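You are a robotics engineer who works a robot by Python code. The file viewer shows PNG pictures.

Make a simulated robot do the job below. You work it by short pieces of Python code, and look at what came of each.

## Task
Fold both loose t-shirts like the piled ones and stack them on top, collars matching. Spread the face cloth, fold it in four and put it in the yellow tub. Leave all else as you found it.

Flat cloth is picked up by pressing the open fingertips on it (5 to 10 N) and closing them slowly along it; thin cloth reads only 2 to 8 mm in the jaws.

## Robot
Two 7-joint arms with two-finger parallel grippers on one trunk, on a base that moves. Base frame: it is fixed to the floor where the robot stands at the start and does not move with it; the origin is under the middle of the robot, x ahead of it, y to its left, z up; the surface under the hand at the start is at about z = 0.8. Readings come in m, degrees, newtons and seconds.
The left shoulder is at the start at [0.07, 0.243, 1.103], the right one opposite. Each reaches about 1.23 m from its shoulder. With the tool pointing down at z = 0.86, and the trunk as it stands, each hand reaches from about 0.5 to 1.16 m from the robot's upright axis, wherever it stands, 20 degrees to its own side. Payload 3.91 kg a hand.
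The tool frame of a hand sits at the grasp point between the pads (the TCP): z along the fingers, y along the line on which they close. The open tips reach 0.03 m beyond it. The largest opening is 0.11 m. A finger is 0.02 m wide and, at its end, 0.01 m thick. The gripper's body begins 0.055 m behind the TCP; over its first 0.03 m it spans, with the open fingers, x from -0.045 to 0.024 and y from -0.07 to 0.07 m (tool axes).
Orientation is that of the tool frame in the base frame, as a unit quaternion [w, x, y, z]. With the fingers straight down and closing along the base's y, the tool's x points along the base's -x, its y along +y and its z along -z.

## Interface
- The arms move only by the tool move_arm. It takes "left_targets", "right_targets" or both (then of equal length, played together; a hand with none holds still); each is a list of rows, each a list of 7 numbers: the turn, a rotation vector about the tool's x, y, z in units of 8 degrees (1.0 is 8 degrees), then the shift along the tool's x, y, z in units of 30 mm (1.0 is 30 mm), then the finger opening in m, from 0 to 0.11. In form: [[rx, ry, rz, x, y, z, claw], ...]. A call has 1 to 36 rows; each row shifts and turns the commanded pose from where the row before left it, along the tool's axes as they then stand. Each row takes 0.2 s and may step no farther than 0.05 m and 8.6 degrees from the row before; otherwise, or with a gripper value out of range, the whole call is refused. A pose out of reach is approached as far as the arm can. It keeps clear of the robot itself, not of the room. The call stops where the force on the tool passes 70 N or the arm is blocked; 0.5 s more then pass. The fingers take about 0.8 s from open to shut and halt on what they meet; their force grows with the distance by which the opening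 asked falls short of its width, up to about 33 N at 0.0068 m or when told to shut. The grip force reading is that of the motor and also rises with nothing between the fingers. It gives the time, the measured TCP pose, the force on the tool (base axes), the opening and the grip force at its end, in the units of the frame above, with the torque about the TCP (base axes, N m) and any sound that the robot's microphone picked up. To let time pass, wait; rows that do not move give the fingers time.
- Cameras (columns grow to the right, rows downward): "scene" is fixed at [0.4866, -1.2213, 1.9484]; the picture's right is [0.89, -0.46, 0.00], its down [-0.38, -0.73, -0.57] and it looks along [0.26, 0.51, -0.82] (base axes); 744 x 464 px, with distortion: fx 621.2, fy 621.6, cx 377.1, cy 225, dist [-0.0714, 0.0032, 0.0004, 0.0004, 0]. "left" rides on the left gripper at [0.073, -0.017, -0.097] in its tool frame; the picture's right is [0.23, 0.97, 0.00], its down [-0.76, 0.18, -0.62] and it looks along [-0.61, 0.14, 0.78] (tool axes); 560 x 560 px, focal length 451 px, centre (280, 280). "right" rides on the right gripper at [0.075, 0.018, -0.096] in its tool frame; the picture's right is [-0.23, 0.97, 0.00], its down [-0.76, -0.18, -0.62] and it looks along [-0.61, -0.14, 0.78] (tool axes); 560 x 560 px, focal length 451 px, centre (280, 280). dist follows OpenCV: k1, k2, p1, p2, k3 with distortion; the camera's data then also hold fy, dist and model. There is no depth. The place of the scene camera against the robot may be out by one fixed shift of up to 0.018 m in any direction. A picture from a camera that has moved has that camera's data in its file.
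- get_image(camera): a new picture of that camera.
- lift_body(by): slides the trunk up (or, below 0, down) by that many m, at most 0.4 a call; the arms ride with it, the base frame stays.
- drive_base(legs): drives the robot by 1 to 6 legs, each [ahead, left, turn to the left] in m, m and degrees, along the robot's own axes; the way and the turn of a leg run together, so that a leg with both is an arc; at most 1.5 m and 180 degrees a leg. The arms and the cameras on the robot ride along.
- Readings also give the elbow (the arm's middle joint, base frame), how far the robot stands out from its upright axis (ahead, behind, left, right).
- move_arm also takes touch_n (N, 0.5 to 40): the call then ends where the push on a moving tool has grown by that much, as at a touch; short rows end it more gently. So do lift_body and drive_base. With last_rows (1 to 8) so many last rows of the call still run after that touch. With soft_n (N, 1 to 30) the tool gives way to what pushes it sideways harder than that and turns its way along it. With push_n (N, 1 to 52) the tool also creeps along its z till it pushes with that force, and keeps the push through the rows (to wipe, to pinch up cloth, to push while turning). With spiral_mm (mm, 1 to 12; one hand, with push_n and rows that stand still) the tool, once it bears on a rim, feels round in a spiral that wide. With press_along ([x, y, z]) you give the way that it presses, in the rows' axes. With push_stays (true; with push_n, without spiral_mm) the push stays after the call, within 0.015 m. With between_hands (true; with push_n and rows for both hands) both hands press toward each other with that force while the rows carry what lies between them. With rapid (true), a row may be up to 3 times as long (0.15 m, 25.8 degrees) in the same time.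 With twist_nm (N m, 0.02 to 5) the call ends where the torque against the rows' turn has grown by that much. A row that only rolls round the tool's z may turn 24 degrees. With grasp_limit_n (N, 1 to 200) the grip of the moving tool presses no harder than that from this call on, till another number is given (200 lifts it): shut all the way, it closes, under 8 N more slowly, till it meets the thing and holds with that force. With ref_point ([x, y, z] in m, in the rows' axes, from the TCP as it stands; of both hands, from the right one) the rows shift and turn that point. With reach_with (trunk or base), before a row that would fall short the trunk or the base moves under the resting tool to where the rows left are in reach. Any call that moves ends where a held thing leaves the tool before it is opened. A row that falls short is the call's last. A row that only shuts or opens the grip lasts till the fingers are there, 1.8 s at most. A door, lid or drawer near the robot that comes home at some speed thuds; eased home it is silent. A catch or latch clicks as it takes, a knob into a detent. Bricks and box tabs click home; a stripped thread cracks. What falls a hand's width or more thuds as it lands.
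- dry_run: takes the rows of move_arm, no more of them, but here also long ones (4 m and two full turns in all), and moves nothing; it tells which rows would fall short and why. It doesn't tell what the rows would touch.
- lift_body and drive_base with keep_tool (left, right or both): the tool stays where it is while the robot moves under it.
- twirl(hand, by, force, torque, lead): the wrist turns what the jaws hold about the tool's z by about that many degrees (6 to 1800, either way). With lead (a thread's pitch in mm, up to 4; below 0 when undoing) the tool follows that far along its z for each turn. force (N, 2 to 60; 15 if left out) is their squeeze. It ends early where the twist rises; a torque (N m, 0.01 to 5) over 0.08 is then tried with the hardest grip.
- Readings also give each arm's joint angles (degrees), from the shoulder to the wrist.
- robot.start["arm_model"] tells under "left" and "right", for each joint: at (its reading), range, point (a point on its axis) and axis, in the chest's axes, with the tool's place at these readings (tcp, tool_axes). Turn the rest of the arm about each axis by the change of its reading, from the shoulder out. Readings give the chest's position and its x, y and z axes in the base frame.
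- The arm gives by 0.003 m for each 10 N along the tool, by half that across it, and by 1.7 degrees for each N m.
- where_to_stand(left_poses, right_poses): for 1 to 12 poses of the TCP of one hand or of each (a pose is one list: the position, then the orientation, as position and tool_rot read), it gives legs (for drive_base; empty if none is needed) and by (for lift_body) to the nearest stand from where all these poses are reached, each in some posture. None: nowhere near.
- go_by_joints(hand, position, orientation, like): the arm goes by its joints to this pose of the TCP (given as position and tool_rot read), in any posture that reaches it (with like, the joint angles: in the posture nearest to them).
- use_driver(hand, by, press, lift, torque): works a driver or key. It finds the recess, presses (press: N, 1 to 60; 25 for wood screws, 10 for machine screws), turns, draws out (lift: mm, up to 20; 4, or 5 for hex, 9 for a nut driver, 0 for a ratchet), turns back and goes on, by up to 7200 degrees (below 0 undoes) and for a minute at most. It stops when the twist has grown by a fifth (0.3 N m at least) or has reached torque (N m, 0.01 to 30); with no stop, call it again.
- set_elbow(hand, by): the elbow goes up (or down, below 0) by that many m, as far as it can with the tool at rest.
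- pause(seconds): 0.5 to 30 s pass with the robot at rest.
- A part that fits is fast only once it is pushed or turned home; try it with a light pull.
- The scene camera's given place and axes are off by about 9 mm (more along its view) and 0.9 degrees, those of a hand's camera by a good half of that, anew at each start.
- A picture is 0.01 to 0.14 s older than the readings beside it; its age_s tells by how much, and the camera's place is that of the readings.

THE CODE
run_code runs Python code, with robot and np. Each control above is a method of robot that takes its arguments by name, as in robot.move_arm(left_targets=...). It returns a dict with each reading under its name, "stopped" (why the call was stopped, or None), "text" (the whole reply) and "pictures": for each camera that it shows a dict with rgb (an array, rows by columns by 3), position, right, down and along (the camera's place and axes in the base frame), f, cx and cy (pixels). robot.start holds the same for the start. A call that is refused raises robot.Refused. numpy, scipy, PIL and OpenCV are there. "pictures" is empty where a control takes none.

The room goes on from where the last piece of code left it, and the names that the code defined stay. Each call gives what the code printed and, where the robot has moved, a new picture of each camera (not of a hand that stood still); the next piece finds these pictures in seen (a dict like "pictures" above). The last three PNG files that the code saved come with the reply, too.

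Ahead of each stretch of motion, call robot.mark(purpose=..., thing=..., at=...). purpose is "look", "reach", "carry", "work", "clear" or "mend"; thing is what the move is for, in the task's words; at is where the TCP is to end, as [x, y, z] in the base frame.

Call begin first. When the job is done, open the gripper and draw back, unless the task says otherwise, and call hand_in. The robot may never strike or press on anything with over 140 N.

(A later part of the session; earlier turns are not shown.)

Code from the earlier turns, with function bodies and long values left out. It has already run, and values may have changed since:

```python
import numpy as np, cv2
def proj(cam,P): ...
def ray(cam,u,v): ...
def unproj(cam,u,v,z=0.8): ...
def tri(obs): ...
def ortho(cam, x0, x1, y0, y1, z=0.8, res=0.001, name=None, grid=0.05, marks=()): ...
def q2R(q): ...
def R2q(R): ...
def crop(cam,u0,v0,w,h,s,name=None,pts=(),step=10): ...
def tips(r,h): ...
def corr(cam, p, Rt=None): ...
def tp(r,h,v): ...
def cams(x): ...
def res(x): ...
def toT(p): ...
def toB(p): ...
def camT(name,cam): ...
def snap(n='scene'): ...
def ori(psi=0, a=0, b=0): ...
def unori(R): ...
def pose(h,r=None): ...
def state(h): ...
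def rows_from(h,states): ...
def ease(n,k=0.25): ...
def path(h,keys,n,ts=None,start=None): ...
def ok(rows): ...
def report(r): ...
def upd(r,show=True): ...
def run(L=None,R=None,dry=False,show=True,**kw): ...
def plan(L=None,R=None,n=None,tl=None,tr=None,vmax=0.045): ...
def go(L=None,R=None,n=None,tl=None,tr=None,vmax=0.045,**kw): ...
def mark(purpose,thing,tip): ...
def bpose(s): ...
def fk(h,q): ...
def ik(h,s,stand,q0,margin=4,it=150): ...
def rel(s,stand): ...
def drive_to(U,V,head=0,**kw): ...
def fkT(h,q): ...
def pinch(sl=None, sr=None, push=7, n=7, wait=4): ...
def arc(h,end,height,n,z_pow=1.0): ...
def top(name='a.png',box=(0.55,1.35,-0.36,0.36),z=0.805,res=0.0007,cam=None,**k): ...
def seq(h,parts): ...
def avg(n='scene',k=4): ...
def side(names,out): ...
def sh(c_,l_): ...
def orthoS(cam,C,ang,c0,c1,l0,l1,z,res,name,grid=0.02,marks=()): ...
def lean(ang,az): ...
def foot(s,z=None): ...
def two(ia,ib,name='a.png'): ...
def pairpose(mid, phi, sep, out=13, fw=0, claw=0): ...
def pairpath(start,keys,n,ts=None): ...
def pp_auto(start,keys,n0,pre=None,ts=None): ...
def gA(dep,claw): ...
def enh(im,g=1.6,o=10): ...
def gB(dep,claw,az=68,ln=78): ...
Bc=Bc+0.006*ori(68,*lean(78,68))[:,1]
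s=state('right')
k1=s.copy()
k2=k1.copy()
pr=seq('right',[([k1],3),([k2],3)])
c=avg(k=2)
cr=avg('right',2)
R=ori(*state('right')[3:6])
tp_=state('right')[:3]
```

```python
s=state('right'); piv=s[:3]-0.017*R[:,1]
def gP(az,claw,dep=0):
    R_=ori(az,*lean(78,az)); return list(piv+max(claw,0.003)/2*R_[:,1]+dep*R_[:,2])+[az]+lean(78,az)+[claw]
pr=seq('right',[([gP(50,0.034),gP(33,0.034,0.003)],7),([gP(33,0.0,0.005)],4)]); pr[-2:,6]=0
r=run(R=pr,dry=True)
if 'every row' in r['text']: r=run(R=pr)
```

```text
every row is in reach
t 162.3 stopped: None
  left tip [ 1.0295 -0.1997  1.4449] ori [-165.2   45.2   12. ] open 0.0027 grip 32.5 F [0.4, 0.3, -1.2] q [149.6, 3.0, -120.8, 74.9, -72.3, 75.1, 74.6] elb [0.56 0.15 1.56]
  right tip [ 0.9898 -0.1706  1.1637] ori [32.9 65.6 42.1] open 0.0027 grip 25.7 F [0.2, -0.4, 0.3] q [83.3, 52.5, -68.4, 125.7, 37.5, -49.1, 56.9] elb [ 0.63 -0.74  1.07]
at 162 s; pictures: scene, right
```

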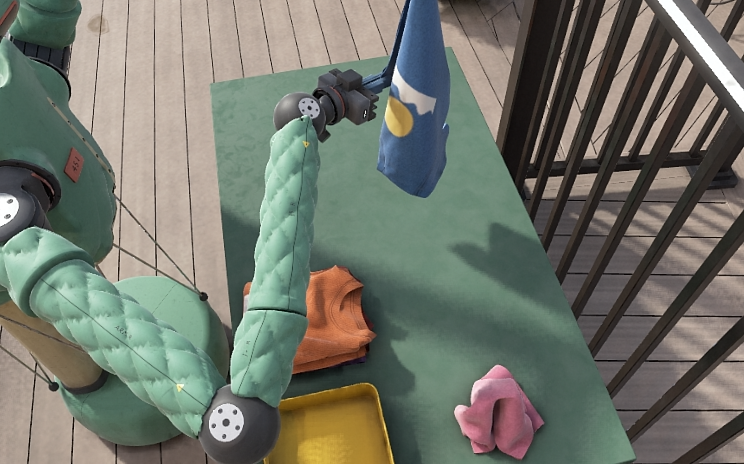

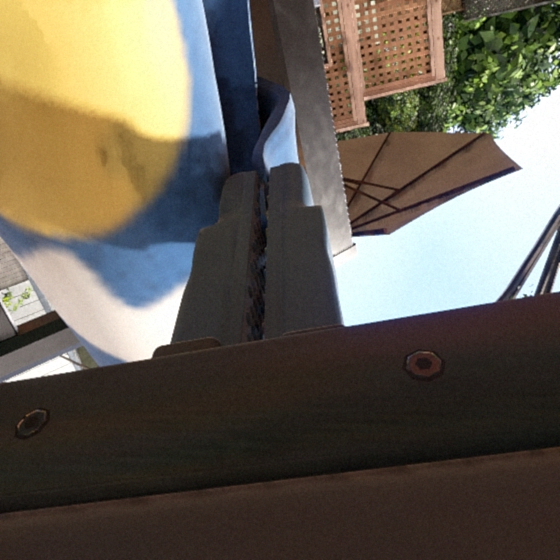

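```python
Lk=[(1.07,-0.2,1.42,235)+tuple(lean(40,-5))+(0,),(1.115,-0.2,1.39,278)+tuple(lean(35,-25))+(0,)]
Rk=[(0.90,-0.16,1.24,20)+tuple(lean(62,22))+(0,),(0.795,-0.2,1.39,0)+tuple(lean(42,10))+(0,)]
pl,pr=plan(Lk,Rk,n=20,tl=[.5,1],tr=[.5,1])
print(np.round(np.linalg.norm(pl[:,:3]-pr[:,:3],axis=1),3))
r=run(pl,pr,dry=True)
if 'every row' in r['text']:
    mark('work','blue t-shirt',Rk[-1]); r=run(pl,pr)
```

```text
[0.284 0.282 0.279 0.274 0.268 0.263 0.258 0.254 0.251 0.251 0.252 0.254
 0.258 0.264 0.273 0.285 0.297 0.308 0.316 0.32 ]
every row is in reach
t 167.3 stopped: None
  left tip [ 1.1152 -0.2004  1.3906] ori [-82.   31.9 -14.9] open 0.0027 grip 32.8 F [-0.9, 0.2, -0.2] q [139.6, 7.2, -120.7, 65.5, -51.2, 62.2, 146.7] elb [0.63 0.19 1.5 ]
  right tip [ 0.7946 -0.2001  1.3897] ori [-0.1 41.3  7.6] open 0.0027 grip 25.2 F [1.5, -0.8, 0.0] q [121.5, 43.3, -66.8, 119.0, 92.8, -101.3, 78.2] elb [ 0.63 -0.68  1.33]
at 167 s; pictures: scene, right, left
```

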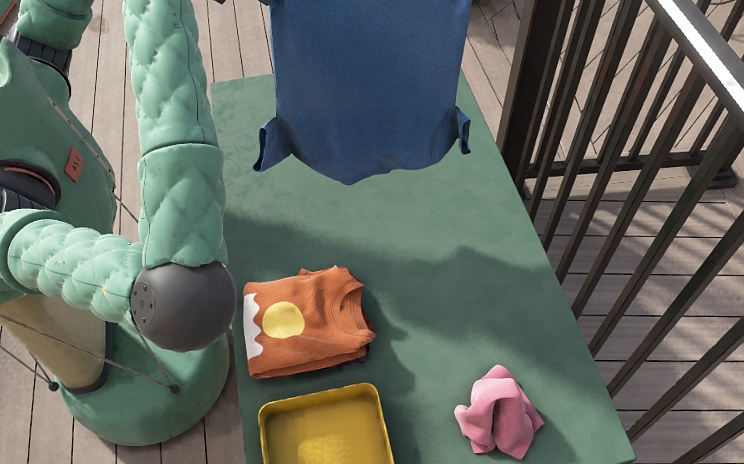

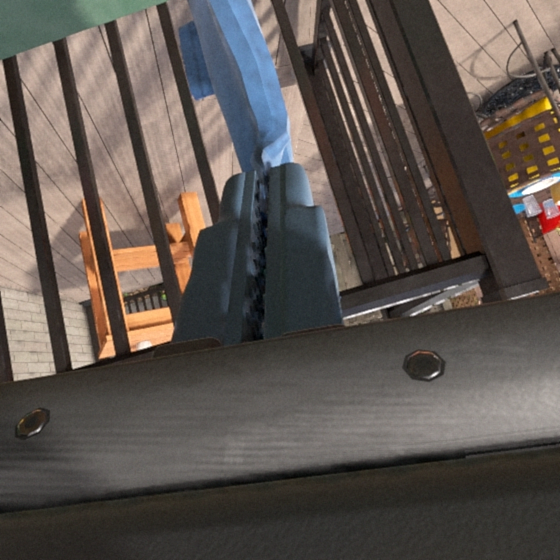

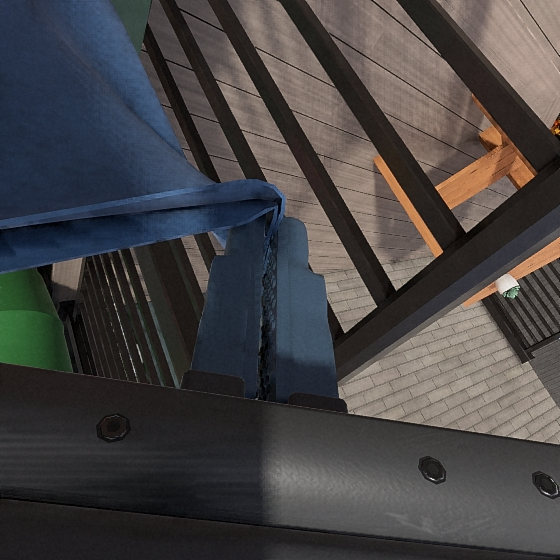

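```python
c=avg(k=6); enh(crop(c,235,0,255,200,5.5,step=20),1.6,10).save('a.png')
def unV(cam,u,v,V):
    d_=ray(cam,u,v); return cam['position']+d_*(V-cam['position'][1])/d_[1]
for uv in[(349,185),(400,170),(291,153),(457,137),(276,118),(456,105),(270,10),(470,10)]: print(uv,np.round(unV(c,*uv,-0.2),3))
```

```text
(349, 185) [ 0.899 -0.2    0.902]
(400, 170) [ 1.013 -0.2    0.922]
(291, 153) [ 0.786 -0.2    1.034]
(457, 137) [ 1.136 -0.2    0.998]
(276, 118) [ 0.77  -0.2    1.135]
(456, 105) [ 1.124 -0.2    1.093]
(270, 10) [ 0.792 -0.2    1.368]
(470, 10) [ 1.128 -0.2    1.314]
at 170 s; pictures: a.png
```

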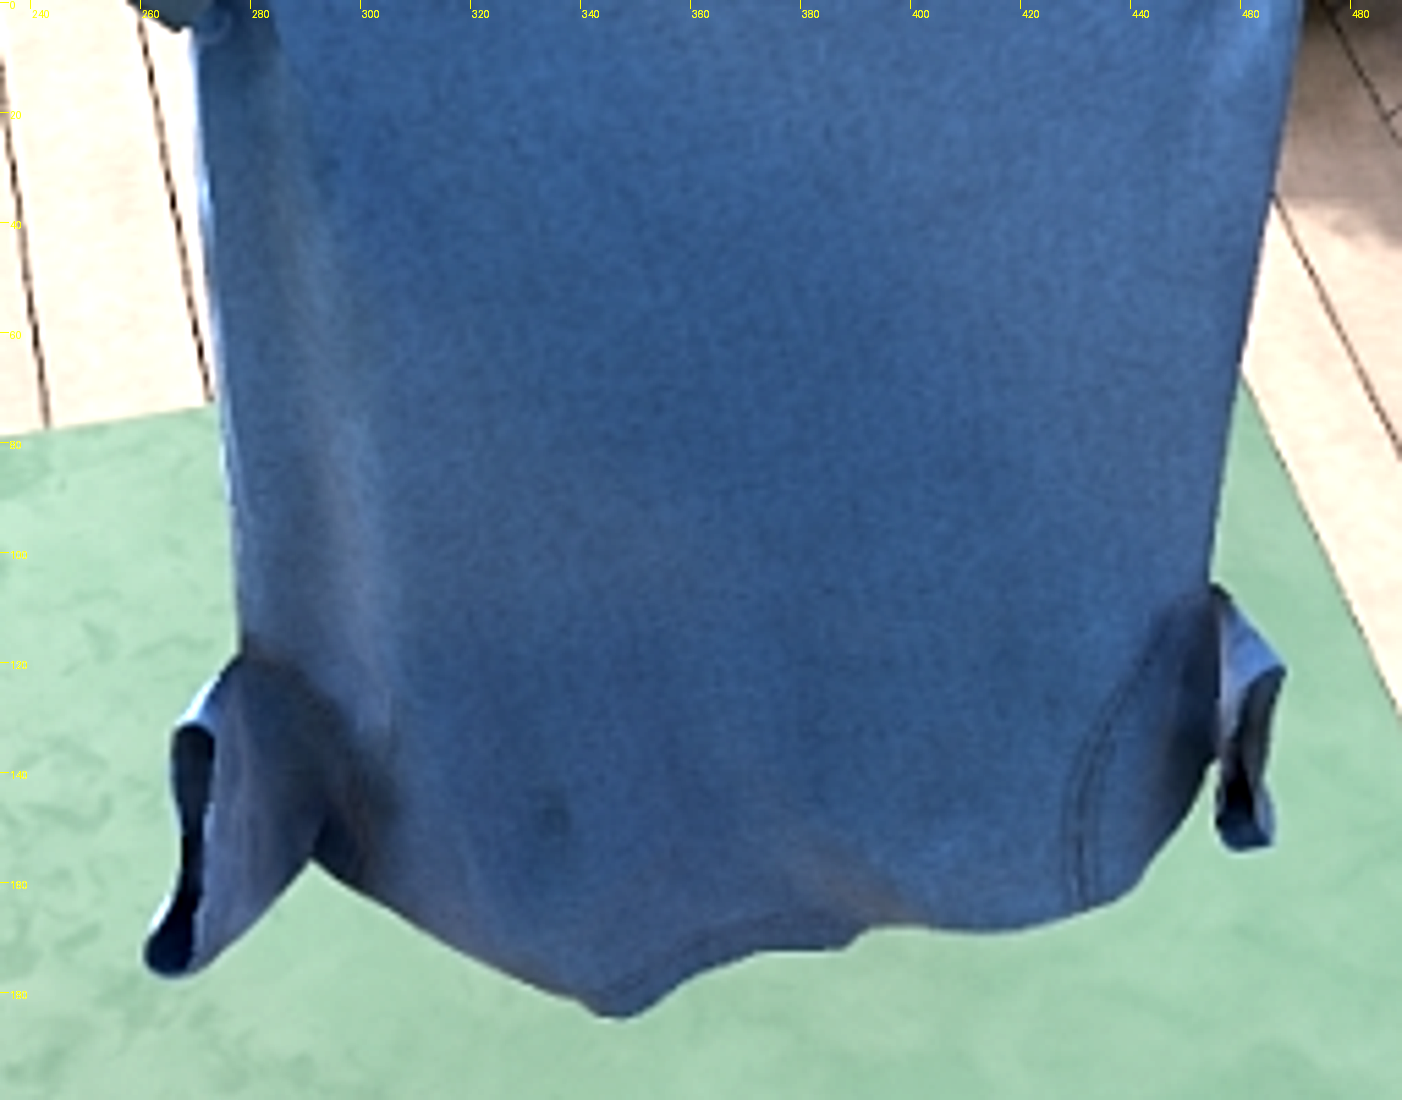

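```python
VZ=[(-0.235,1.32),(-0.165,1.25),(0.0,1.10),(0.15,0.95),(0.235,0.865),(0.268,0.828)]
Lo=[(278,28,-13),(280,22,-13),(290,10,-15),(300,0,-20),(308,-5,-28),(310,-8,-32)]
Ro=[(0,36,7),(0,30,5),(0,20,0),(0,14,-10),(0,12,-18),(0,12,-22)]
Lk=[(1.115+0.001*i,v,z)+o+(0,) for i,((v,z),o) in enumerate(zip(VZ,Lo))]
Rk=[(0.794,v,z)+o+(0,) for (v,z),o in zip(VZ,Ro)]
dd=np.linalg.norm(np.diff(np.array([(-0.2,1.39)]+VZ),axis=0),axis=1);ts=list(np.cumsum(dd)/dd.sum())
pl,pr=plan(Lk,Rk,n=28,tl=ts,tr=ts); print(ok(rows_from('left',pl)),ok(rows_from('right',pr)))
r=run(pl,pr,dry=True)
if 'every row' in r['text']:
    mark('work','blue t-shirt',Lk[-1]); r=run(pl,pr); top();
```

```text
True True
every row is in reach
t 176.5 stopped: None
  left tip [1.1203 0.2695 0.8274] ori [-49.8  -7.8 -31.9] open 0.0024 grip 33.0 F [0.1, -0.2, 0.2] q [103.5, 42.0, -125.3, 67.6, -35.6, 70.8, 136.7] elb [0.68 0.49 1.18]
  right tip [0.7972 0.2678 0.8263] ori [ -0.2  12.4 -22.1] open 0.0027 grip 25.5 F [0.0, -0.5, 0.1] q [94.4, -15.7, -101.4, 83.3, 86.5, -101.3, 99.0] elb [ 0.78 -0.15  1.13]
at 177 s; pictures: scene, right, left, a.png
```

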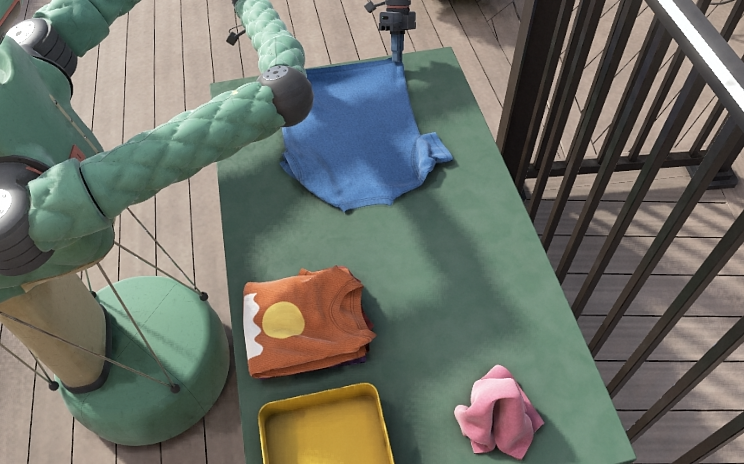

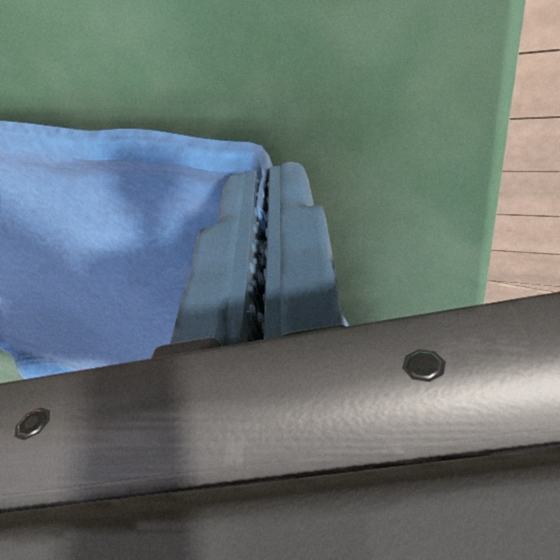

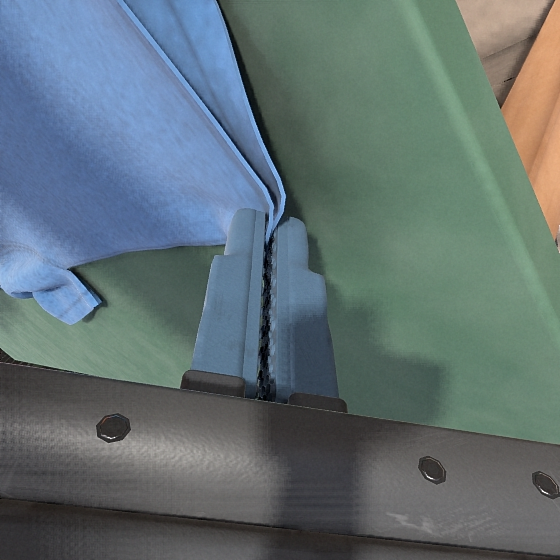

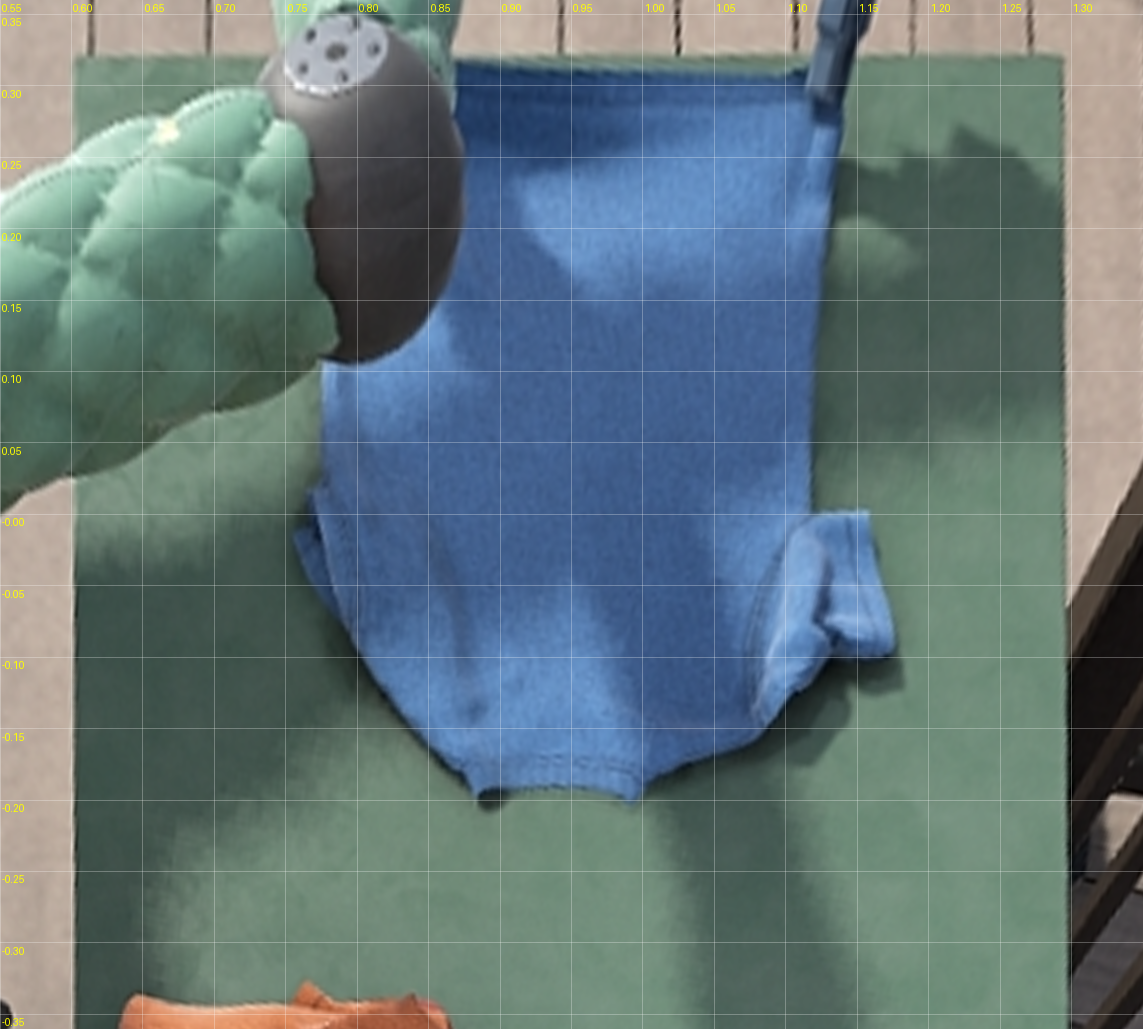

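```python
r0=state('right')
pr=seq('right',[([(0.795,0.27,0.822,0,12,-22,0.03)],3),([(0.785,0.275,0.87,0,10,-15,0.03),(0.745,0.1,0.91,10,3,0,0.04),(0.735,-0.03,0.875,20,0,0,0.045)],12)])
r=run(R=pr,dry=True)
if 'every row' in r['text']:
    mark('mend','blue t-shirt',pr[-1]); r=run(R=pr); cr=avg('right'); ortho(cr,0.68,0.92,-0.2,0.1,z=0.808,res=0.0003,grid=0.02,name='b.png'); top();
```

```text
every row is in reach
Traceback (most recent call last):
  File "code75", line 6, in <module>
    mark('mend','blue t-shirt',pr[-1]); r=run(R=pr); cr=avg('right'); ortho(cr,0.68,0.92,-0.2,0.1,z=0.808,res=0.0003,grid=0.02,name='b.png'); top();
                                          ~~~^^^^^^
  File "code6", line 50, in run
    r=robot.move_arm(**a,**kw)
Refused: row 9 steps farther than a row can; nothing moved
at 177 s; pictures: scene
```

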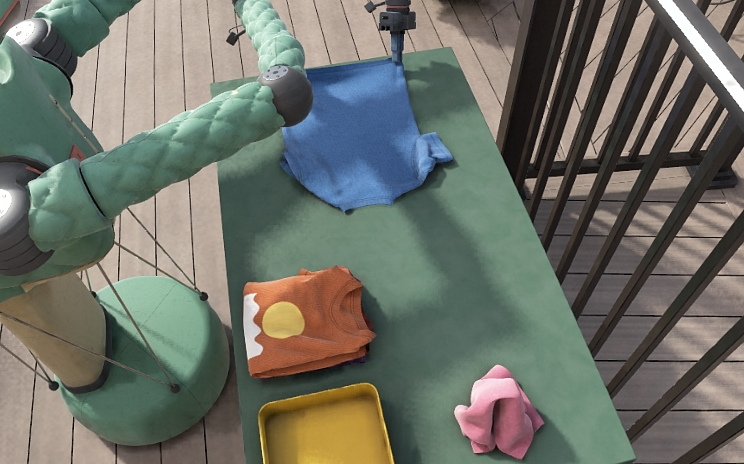

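```python
def seqa(h,parts):
    parts=[list(p) for p in parts]
    for _ in range(60):
        S=seq(h,parts); rr=np.array(rows_from(h,S))
        bad=np.where((np.linalg.norm(rr[:,:3],axis=1)*8>8.3)|(np.linalg.norm(rr[:,3:6],axis=1)*.03>0.047))[0]
        if not len(bad): return S
        i=int(np.searchsorted(np.cumsum([p[1] for p in parts]),bad[0],side='right')); parts[i][1]+=1
pr=seqa('right',[([(0.795,0.27,0.822,0,12,-22,0.03)],3),([(0.785,0.275,0.87,0,10,-15,0.03),(0.745,0.1,0.91,10,3,0,0.04),(0.735,-0.03,0.875,20,0,0,0.045)],12)])
mark('mend','blue t-shirt',pr[-1]); r=run(R=pr); cr=avg('right'); ortho(cr,0.68,0.92,-0.2,0.1,z=0.808,res=0.0003,grid=0.02,name='b.png'); top();
```

```text
t 180.2 stopped: None
  left tip [1.1201 0.2694 0.8276] ori [-49.8  -7.8 -31.9] open 0.0024 grip 32.9 F [0.5, -0.2, 0.3] q [103.7, 41.7, -126.1, 67.2, -34.6, 70.7, 135.9] elb [0.68 0.49 1.18]
  right tip [ 0.7349 -0.0305  0.8762] ori [20.  -0.2 -0.2] open 0.0432 grip 0.0 F [0.2, -0.7, 0.3] q [90.3, 26.0, -90.5, 125.3, 89.7, -89.4, 80.1] elb [ 0.78 -0.54  1.1 ]
at 180 s; pictures: scene, right, b.png, a.png
```

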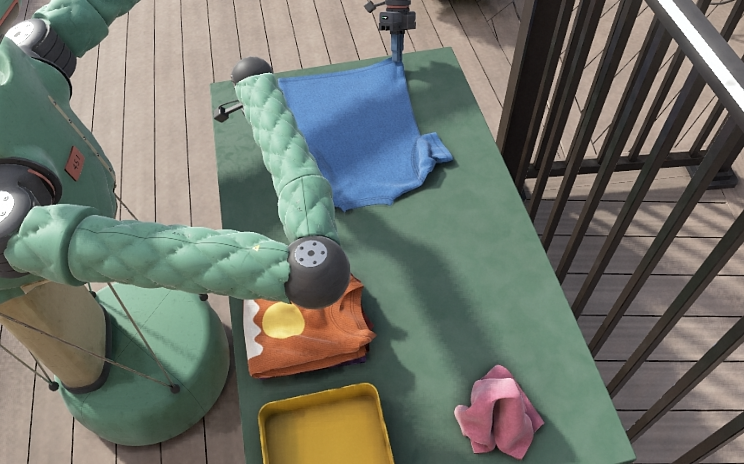

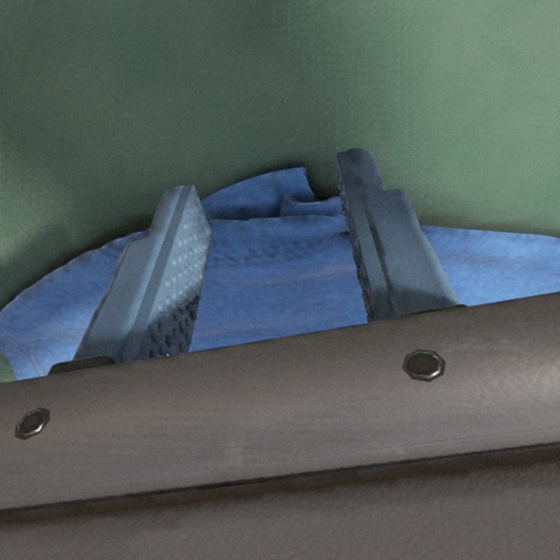

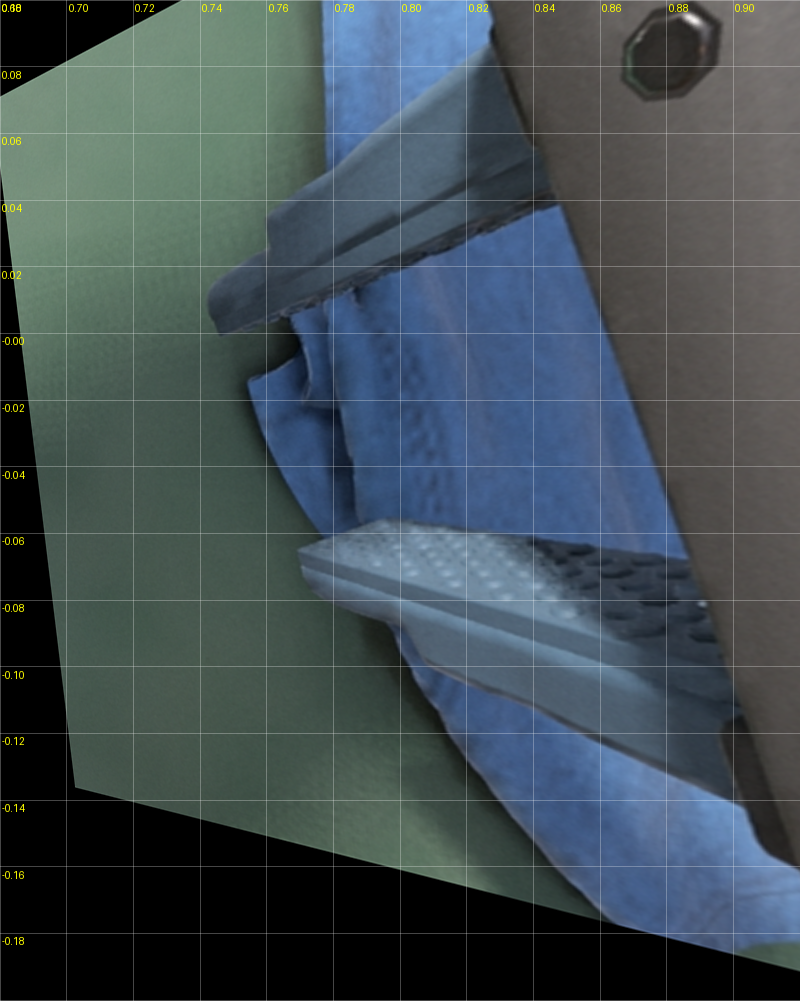

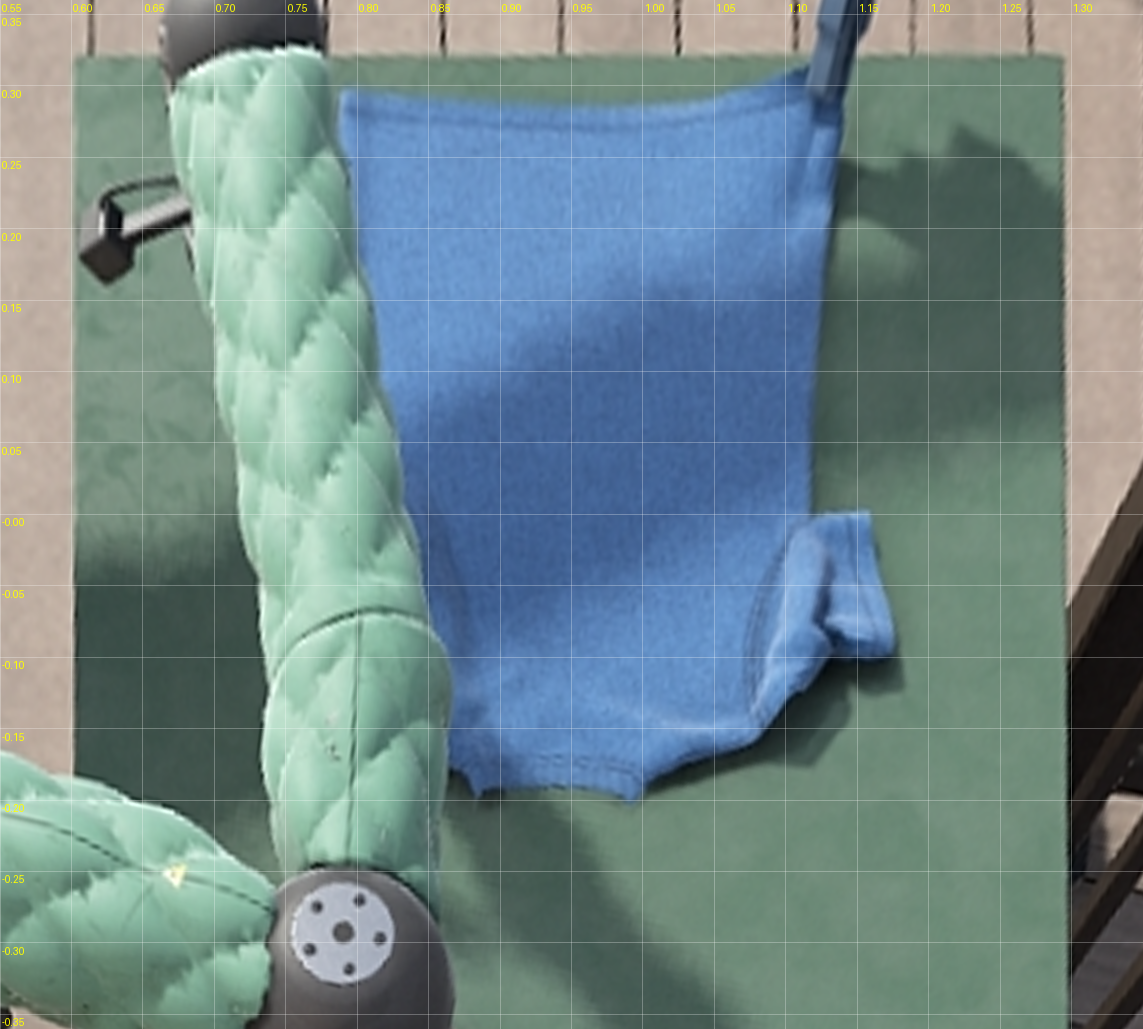

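```python
mark('mend','blue t-shirt',(0.766,-0.034,0.803))
go(R=[(0.755,-0.036,0.825,27,0,0,0.028),(0.7665,-0.034,0.809,27,0,0,0.028)],n=6,show=False)
r=pinch(sr=-1,n=5,wait=3)
```

```text
t 184.3 stopped: None
  left tip [1.1199 0.2692 0.8278] ori [-49.8  -7.8 -31.9] open 0.0024 grip 33.3 F [0.4, -0.3, 0.6] q [103.6, 41.7, -126.1, 67.1, -34.6, 70.7, 135.9] elb [0.68 0.49 1.18]
  right tip [ 0.7717 -0.0439  0.8025] ori [27.1 -0.1  0.5] open 0.0041 grip 8.7 F [-0.7, 1.6, 7.1] q [85.4, 27.9, -94.2, 121.5, 82.8, -86.0, 67.6] elb [ 0.77 -0.55  1.06]
at 184 s; pictures: scene, right
```

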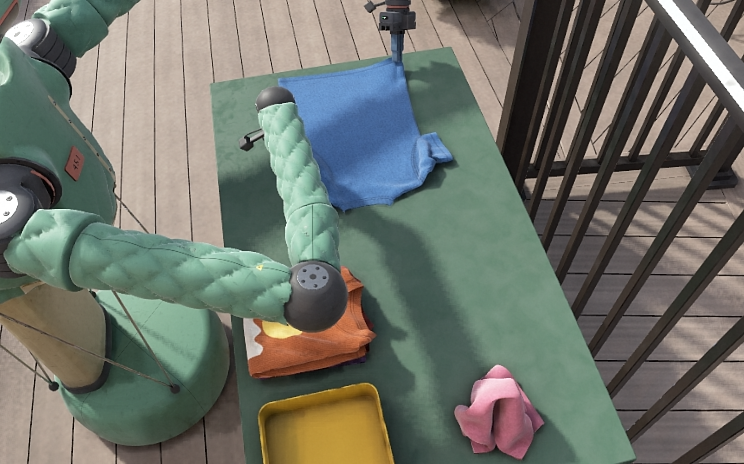

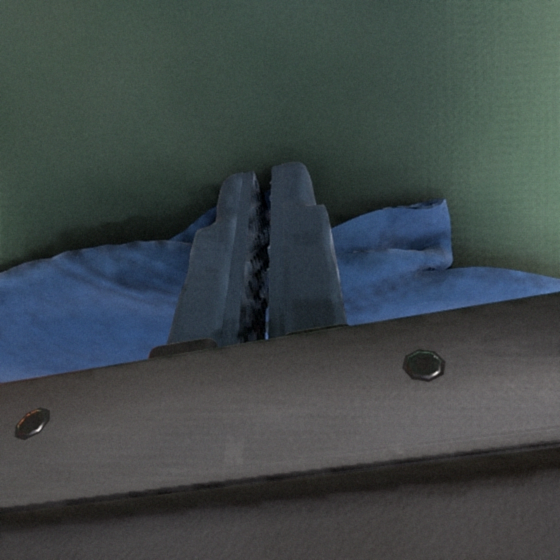

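```python
mark('mend','blue t-shirt',(0.68,-0.1,0.825))
r=go(R=[(0.752,-0.052,0.825,32,0,0,0),(0.715,-0.08,0.845,48,8,4,0),(0.683,-0.10,0.828,62,18,-8,0)],n=10); top(); cr=avg('right',2)
```

```text
t 186.8 stopped: None
  left tip [1.12   0.2688 0.8279] ori [-49.8  -7.8 -31.9] open 0.0024 grip 32.9 F [-0.4, -0.9, 0.6] q [103.8, 41.7, -126.1, 67.2, -34.6, 70.9, 136.0] elb [0.68 0.49 1.18]
  right tip [ 0.6836 -0.1006  0.8256] ori [62.  18.1 -8.3] open 0.0041 grip 8.8 F [1.3, 0.1, 0.4] q [92.7, 26.6, -101.8, 139.6, 69.8, -96.3, 52.4] elb [ 0.78 -0.54  1.12]
at 187 s; pictures: scene, right, a.png
```

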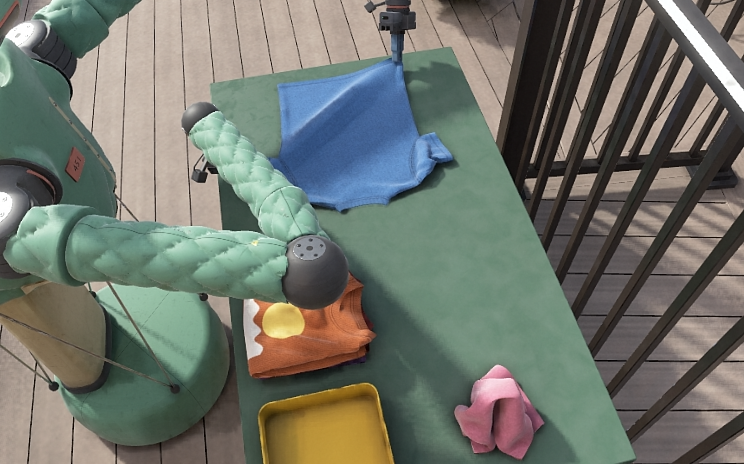

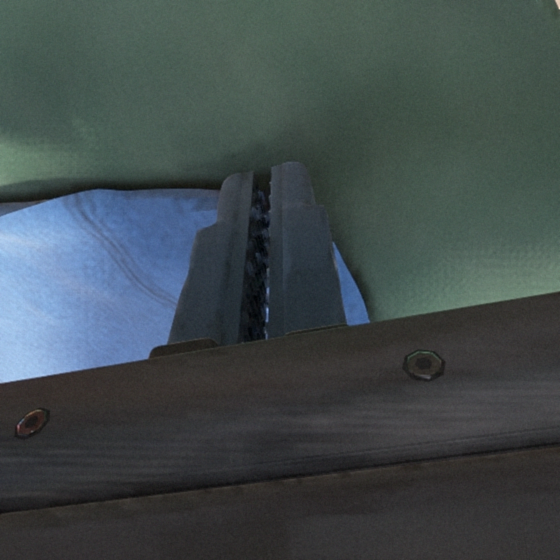

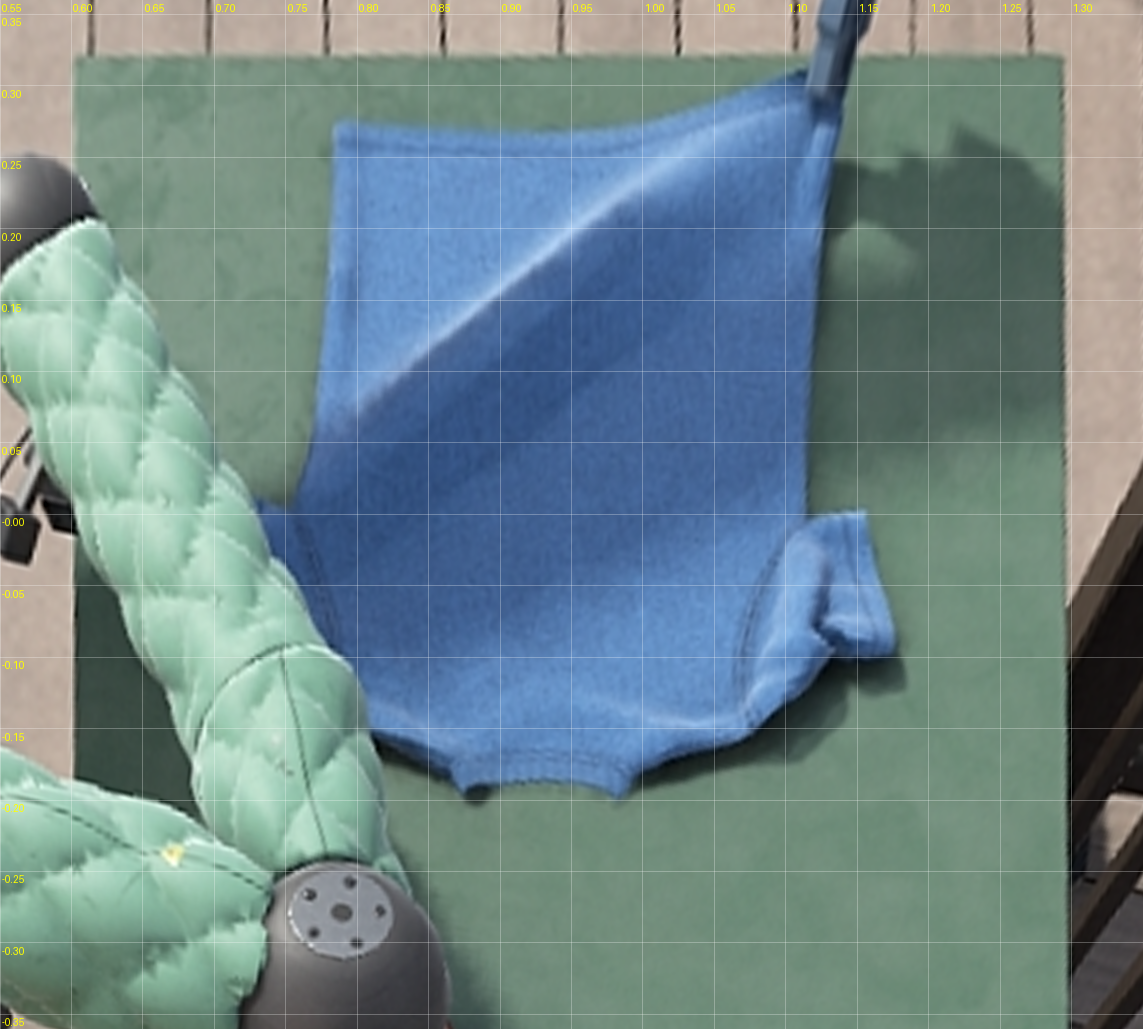

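```python
pl=seqa('left',[([(1.127,0.272,0.817,-50,-12,-34,0)],3),([(1.13,0.275,0.82,-50,-12,-34,0.025)],3),([(1.135,0.285,0.86,-55,-8,-25,0.03),(0.95,0.27,0.89,-80,0,-5,0.03),(0.806,0.258,0.83,-94,0,0,0.03)],14)])
pr=seq('right',[([(0.688,-0.097,0.815,62,18,-8,0)],3)]); pr=np.vstack([pr]+[pr[-1:]]*(len(pl)-3))
r=run(pl,pr,dry=True)
if 'every row' in r['text']:
    mark('reach','blue t-shirt',pl[-1]); r=run(pl,pr); c=top(); cl=avg('left',3); ortho(cl,0.74,0.94,0.1,0.32,z=0.803,res=0.0003,grid=0.02,name='b.png');
```

```text
every row is in reach
t 191.5 stopped: None
  left tip [0.8054 0.2575 0.8305] ori [-94.    0.3  -0.2] open 0.0282 grip 0.1 F [0.3, 0.0, 0.3] q [112.9, 66.0, -122.3, 125.5, -89.6, 75.5, 142.3] elb [0.5  0.63 1.18]
  right tip [ 0.6876 -0.097   0.8151] ori [61.9 17.8 -8.2] open 0.0041 grip 8.2 F [0.0, -0.8, 0.3] q [91.6, 26.5, -102.6, 138.6, 68.5, -95.5, 51.8] elb [ 0.78 -0.54  1.11]
at 191 s; pictures: scene, right, left, a.png, b.png
```

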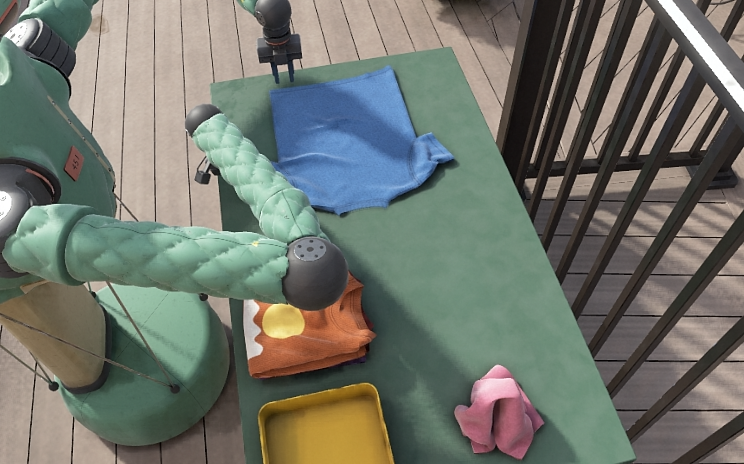

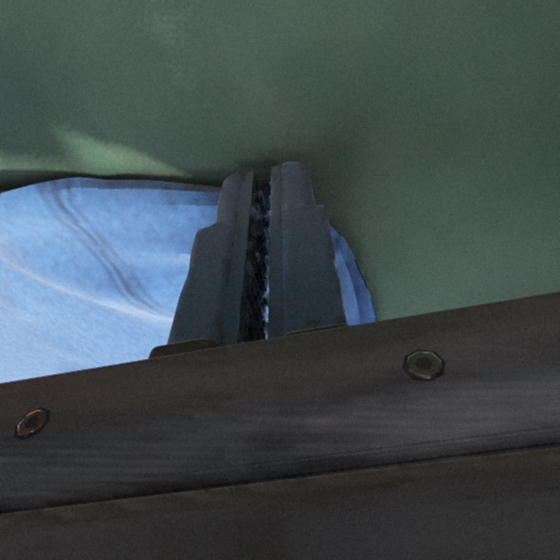

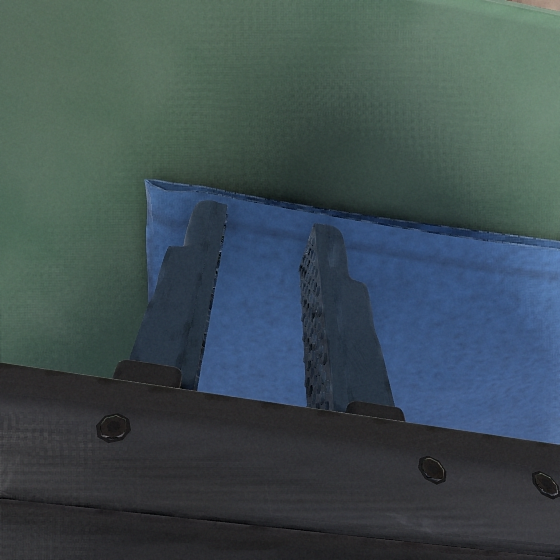

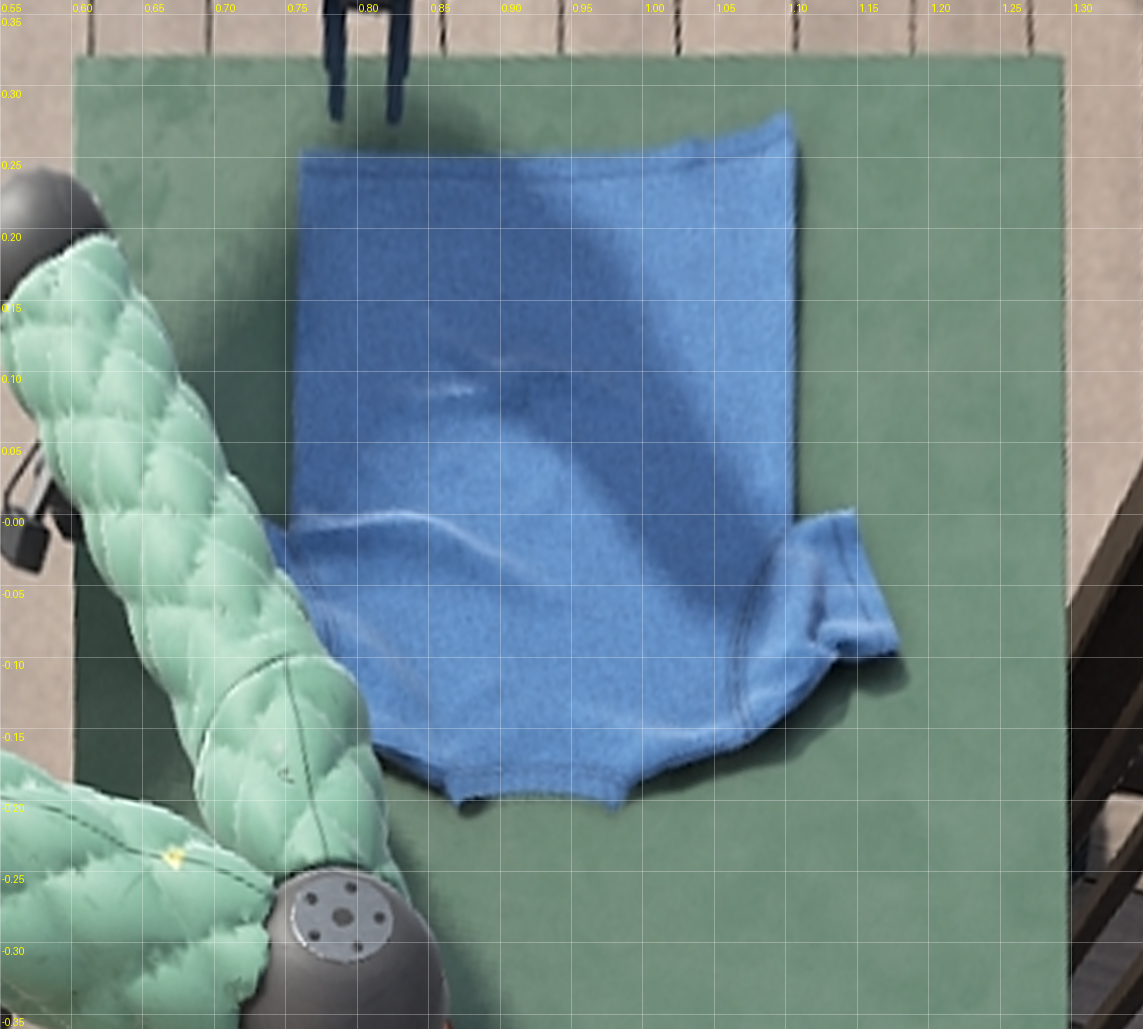

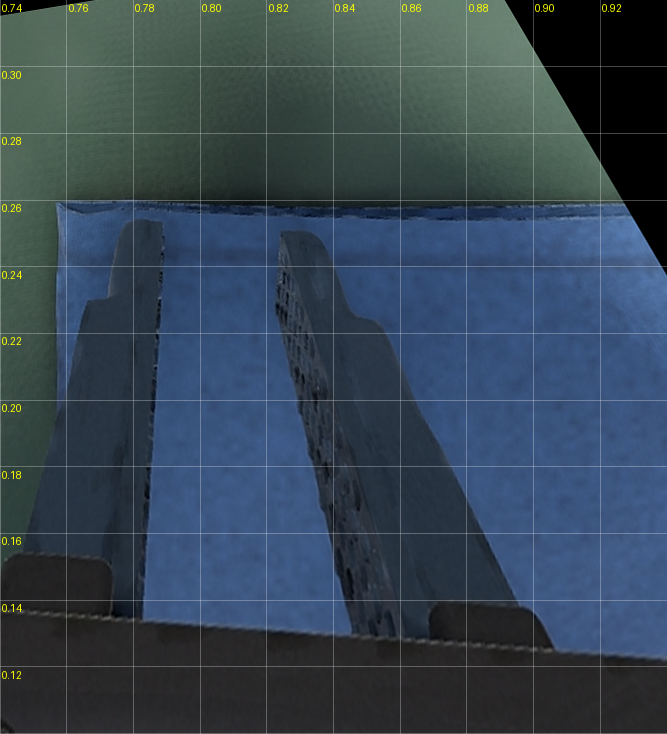

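```python
mark('work','blue t-shirt',(0.792,0.243,0.803))
go([(0.782,0.244,0.818,-91,0,0,0.03),(0.780,0.243,0.81,-91,0,0,0.03)],n=4,show=False)
pinch(sl=+1,n=5,wait=3)
pl=arc('left',(0.868,0.249,0.82,-91,-37,0,0),0.028,15); pr=arc('right',(0.957,-0.106,0.827,112,-37,0,0),0.10,15)
r=run(pl,pr,dry=True); print(ok(rows_from('left',pl)),ok(rows_from('right',pr)))
if 'every row' in r['text']:
    mark('work','blue t-shirt',pr[-1]); r=run(pl,pr); top()
```

```text
t 195.0 stopped: None
  left tip [0.7934 0.2436 0.8027] ori [-90.7  -0.1   0.1] open 0.0027 grip 4.9 F [-1.4, 0.5, 6.2] q [109.8, 65.0, -122.3, 126.7, -92.2, 74.0, 148.2] elb [0.51 0.63 1.17]
  right tip [ 0.6875 -0.0969  0.8151] ori [61.9 17.8 -8.2] open 0.0041 grip 8.3 F [0.0, -0.7, 0.3] q [91.6, 26.5, -102.6, 138.5, 68.6, -95.5, 51.8] elb [ 0.78 -0.54  1.11]
every row is in reach
True True
t 198.5 stopped: None
  left tip [0.8686 0.2485 0.8177] ori [-91.2 -37.2   0.4] open 0.0027 grip 4.8 F [0.5, -0.1, 0.4] q [104.2, 49.1, -121.0, 97.8, -58.7, 96.9, 129.9] elb [0.63 0.54 1.18]
  right tip [ 0.9569 -0.106   0.8276] ori [112.2 -36.7   0. ] open 0.0037 grip 7.2 F [-0.1, -0.1, 0.0] q [85.0, 23.5, -92.3, 80.2, 117.5, -104.0, -52.1] elb [ 0.78 -0.51  1.06]
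at 199 s; pictures: scene, right, left, a.png
```

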